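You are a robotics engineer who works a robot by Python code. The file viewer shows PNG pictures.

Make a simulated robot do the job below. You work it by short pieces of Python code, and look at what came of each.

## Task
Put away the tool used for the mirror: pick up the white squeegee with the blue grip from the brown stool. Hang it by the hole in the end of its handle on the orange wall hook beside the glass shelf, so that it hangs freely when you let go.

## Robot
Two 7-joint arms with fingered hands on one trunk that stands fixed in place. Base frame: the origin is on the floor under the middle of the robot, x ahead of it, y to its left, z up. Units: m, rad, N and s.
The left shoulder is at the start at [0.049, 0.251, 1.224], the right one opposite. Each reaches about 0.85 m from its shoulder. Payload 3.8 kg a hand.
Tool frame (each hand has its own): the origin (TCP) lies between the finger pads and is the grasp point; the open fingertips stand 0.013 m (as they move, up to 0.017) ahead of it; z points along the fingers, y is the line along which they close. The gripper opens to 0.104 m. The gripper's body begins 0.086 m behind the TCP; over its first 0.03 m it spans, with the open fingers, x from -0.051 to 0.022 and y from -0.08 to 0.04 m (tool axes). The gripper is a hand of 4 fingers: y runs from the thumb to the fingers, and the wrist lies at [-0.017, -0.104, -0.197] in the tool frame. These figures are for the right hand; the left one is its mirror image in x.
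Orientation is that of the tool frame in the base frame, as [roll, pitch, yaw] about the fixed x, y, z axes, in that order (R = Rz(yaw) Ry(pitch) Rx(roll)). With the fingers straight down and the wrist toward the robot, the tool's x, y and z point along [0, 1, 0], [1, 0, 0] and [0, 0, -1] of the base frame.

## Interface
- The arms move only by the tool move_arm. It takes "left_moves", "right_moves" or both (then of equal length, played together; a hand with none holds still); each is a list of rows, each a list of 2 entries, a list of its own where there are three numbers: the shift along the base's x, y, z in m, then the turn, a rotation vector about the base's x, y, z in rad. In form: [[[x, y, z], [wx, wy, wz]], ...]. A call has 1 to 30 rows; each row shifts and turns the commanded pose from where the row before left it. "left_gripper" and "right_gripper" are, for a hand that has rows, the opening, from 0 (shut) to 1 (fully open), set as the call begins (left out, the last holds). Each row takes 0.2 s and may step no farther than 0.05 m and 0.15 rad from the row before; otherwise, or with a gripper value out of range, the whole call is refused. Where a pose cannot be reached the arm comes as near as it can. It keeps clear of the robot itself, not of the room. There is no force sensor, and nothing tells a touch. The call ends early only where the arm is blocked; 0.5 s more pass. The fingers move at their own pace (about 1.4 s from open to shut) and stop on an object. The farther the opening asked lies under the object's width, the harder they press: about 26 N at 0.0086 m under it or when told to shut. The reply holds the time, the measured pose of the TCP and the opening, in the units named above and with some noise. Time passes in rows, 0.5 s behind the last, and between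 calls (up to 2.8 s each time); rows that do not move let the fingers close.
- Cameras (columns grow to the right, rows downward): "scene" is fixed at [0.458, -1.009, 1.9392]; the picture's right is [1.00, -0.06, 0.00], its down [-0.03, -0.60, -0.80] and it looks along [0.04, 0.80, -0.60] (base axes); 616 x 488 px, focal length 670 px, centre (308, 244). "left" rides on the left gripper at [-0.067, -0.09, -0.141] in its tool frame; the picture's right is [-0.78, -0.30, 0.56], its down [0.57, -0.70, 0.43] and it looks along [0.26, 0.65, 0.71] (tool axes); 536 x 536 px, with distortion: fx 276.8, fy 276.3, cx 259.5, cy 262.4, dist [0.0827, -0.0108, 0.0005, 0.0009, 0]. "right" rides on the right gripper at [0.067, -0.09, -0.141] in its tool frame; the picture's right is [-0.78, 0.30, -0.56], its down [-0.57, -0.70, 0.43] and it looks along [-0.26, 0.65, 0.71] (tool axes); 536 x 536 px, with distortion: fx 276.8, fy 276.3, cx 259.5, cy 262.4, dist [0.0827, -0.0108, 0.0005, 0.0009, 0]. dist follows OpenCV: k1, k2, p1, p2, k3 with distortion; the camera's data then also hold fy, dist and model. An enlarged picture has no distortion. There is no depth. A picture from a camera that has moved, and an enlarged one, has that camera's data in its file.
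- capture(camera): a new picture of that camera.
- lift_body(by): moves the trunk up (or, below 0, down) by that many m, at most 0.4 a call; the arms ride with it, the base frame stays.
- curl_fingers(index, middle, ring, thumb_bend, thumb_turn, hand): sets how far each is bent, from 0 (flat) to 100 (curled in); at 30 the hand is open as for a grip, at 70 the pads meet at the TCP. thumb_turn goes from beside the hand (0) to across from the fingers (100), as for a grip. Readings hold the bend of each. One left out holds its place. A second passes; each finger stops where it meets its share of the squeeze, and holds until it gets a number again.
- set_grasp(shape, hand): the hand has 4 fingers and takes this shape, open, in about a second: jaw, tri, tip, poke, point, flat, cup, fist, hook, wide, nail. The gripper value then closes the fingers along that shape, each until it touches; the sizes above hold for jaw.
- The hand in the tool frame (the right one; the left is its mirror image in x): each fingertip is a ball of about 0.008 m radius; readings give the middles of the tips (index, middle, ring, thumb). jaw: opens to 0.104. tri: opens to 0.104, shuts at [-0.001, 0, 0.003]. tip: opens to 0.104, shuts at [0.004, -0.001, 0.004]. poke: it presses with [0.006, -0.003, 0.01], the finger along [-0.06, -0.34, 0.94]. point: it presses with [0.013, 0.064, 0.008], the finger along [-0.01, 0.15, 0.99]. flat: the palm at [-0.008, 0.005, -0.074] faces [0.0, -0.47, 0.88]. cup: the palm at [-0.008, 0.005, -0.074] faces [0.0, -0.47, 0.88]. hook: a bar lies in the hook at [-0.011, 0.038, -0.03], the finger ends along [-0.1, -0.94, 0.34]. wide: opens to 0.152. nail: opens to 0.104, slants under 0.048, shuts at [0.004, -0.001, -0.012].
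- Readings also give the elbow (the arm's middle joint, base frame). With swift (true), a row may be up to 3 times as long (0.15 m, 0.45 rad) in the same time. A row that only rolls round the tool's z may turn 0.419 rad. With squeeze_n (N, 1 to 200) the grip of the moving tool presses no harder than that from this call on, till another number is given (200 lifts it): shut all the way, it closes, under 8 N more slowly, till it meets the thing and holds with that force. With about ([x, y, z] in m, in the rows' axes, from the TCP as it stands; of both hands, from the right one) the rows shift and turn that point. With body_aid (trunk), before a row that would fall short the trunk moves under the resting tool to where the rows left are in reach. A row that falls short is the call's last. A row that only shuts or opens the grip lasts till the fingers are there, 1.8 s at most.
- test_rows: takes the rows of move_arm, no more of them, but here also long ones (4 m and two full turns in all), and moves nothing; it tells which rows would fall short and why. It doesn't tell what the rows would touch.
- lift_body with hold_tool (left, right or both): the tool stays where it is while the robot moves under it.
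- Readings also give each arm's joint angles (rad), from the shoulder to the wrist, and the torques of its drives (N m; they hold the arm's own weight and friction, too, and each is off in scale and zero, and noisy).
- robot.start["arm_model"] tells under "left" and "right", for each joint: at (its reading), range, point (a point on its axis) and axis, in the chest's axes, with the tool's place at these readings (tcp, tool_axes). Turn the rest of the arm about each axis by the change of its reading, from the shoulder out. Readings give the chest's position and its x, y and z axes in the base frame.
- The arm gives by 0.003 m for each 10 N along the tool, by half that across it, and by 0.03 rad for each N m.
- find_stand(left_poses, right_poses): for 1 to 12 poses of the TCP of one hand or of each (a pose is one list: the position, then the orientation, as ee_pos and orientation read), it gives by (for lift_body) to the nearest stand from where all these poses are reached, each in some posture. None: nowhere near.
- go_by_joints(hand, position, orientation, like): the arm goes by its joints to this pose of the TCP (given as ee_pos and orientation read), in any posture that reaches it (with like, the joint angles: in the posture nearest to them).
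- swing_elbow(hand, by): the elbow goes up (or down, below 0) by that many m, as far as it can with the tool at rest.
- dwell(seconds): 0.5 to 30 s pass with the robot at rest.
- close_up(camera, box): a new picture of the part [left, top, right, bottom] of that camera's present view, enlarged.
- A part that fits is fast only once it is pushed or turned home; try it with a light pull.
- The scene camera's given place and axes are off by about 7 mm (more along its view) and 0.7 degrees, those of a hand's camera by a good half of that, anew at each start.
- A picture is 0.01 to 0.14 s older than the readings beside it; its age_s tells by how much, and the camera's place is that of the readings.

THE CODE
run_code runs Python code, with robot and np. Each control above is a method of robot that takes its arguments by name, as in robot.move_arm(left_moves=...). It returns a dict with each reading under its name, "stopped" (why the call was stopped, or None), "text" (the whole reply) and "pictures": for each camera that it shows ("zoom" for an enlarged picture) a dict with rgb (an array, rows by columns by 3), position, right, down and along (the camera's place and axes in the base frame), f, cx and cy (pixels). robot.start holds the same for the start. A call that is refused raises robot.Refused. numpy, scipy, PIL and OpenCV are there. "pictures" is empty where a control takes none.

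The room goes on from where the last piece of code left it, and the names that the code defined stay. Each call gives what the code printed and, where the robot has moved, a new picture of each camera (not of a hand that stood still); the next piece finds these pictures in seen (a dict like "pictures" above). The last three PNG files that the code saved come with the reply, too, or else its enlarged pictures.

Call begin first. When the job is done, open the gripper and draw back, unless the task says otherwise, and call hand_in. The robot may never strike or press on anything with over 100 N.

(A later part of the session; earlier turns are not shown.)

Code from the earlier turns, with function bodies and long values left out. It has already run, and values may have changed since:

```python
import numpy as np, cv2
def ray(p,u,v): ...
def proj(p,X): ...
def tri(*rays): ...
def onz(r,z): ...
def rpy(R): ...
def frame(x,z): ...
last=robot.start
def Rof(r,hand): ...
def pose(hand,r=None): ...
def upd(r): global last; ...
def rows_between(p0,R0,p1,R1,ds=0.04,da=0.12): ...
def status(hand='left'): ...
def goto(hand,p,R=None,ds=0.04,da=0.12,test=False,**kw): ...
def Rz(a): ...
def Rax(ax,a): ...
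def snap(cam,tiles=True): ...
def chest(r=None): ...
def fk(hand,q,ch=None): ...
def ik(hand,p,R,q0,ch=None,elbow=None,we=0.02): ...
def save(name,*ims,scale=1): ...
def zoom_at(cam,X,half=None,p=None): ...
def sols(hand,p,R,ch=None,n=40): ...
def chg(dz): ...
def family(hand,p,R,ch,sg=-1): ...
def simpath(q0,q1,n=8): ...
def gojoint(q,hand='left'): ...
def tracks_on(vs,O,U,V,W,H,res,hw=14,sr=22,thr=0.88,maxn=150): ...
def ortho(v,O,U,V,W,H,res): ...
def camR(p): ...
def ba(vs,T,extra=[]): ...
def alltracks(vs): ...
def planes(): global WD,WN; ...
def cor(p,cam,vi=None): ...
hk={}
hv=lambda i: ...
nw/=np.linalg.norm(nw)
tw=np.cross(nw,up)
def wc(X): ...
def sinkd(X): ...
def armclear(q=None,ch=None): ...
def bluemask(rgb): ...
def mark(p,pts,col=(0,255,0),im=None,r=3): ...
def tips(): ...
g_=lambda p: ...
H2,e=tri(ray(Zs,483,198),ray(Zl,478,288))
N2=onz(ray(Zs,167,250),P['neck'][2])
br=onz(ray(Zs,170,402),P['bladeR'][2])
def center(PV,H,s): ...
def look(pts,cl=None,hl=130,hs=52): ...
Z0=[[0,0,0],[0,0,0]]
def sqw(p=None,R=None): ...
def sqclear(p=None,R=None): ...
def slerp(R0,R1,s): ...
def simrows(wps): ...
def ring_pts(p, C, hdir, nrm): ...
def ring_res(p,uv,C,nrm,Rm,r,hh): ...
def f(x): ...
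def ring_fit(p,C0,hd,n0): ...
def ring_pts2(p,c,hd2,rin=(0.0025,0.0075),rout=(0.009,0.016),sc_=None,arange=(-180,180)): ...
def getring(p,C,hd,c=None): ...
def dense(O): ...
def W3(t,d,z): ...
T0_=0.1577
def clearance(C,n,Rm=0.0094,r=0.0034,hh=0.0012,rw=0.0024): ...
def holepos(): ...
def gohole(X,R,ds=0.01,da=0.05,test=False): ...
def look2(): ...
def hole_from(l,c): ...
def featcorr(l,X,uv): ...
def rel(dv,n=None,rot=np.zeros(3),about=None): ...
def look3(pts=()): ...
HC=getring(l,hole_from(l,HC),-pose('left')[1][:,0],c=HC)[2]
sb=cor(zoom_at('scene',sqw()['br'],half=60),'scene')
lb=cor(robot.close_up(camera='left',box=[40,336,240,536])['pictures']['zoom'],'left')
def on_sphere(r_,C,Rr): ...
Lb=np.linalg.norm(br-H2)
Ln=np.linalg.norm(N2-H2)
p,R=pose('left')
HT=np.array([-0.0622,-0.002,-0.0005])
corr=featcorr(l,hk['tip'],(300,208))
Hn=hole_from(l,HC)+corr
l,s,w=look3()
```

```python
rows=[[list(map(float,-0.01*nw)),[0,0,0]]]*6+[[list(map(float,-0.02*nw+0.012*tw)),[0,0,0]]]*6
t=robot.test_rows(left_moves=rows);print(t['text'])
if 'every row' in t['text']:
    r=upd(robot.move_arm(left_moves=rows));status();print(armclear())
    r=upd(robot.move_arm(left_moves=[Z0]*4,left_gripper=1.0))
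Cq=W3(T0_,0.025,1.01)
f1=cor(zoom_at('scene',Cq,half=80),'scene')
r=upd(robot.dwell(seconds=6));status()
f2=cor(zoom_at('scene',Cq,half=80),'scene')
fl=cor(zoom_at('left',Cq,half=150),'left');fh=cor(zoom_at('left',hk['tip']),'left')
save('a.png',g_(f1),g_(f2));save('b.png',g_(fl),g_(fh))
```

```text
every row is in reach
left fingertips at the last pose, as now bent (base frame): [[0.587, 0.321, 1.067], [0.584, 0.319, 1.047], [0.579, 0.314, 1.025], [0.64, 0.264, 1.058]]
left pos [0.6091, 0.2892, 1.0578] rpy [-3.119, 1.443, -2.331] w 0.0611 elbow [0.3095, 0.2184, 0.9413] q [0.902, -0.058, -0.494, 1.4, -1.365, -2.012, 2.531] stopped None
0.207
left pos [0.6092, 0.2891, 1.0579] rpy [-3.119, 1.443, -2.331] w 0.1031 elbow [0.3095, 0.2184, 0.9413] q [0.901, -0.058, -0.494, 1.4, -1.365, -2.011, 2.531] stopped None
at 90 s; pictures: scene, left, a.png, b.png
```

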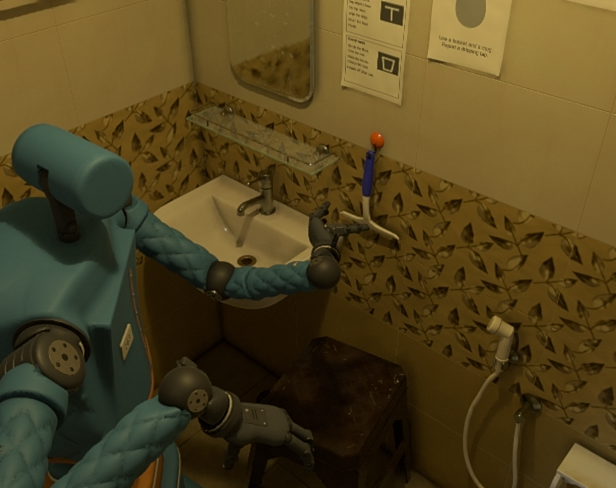

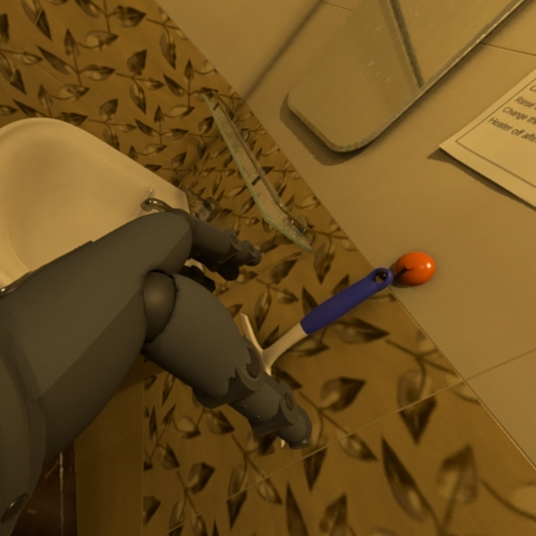

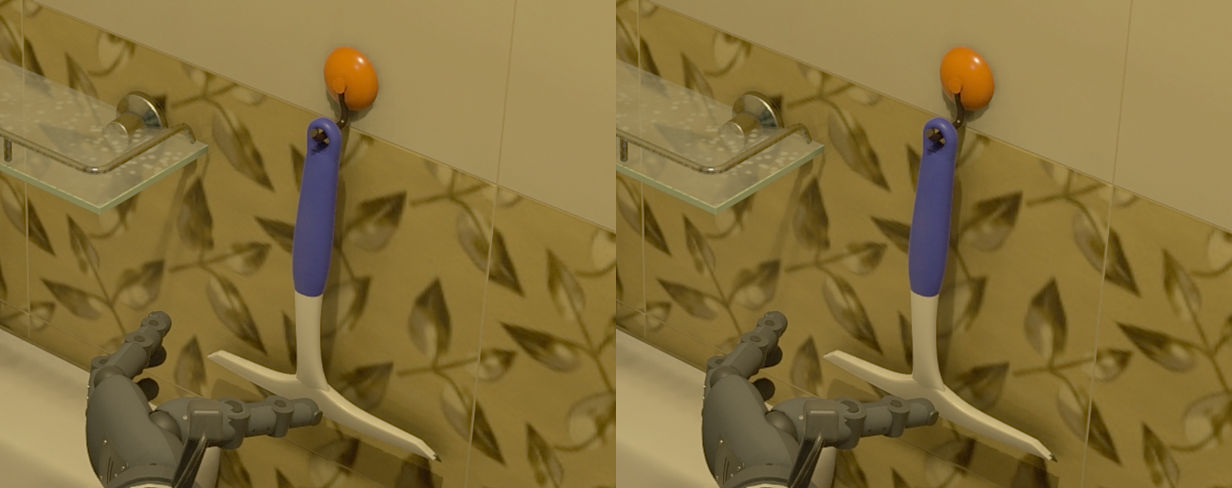

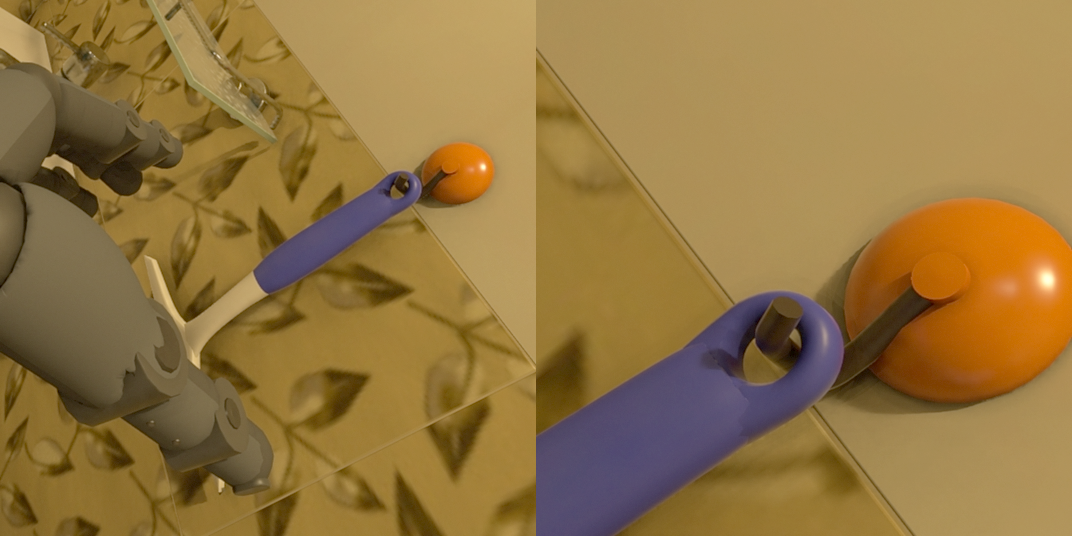

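Request:
hand_in()

```text
Handed in.
```

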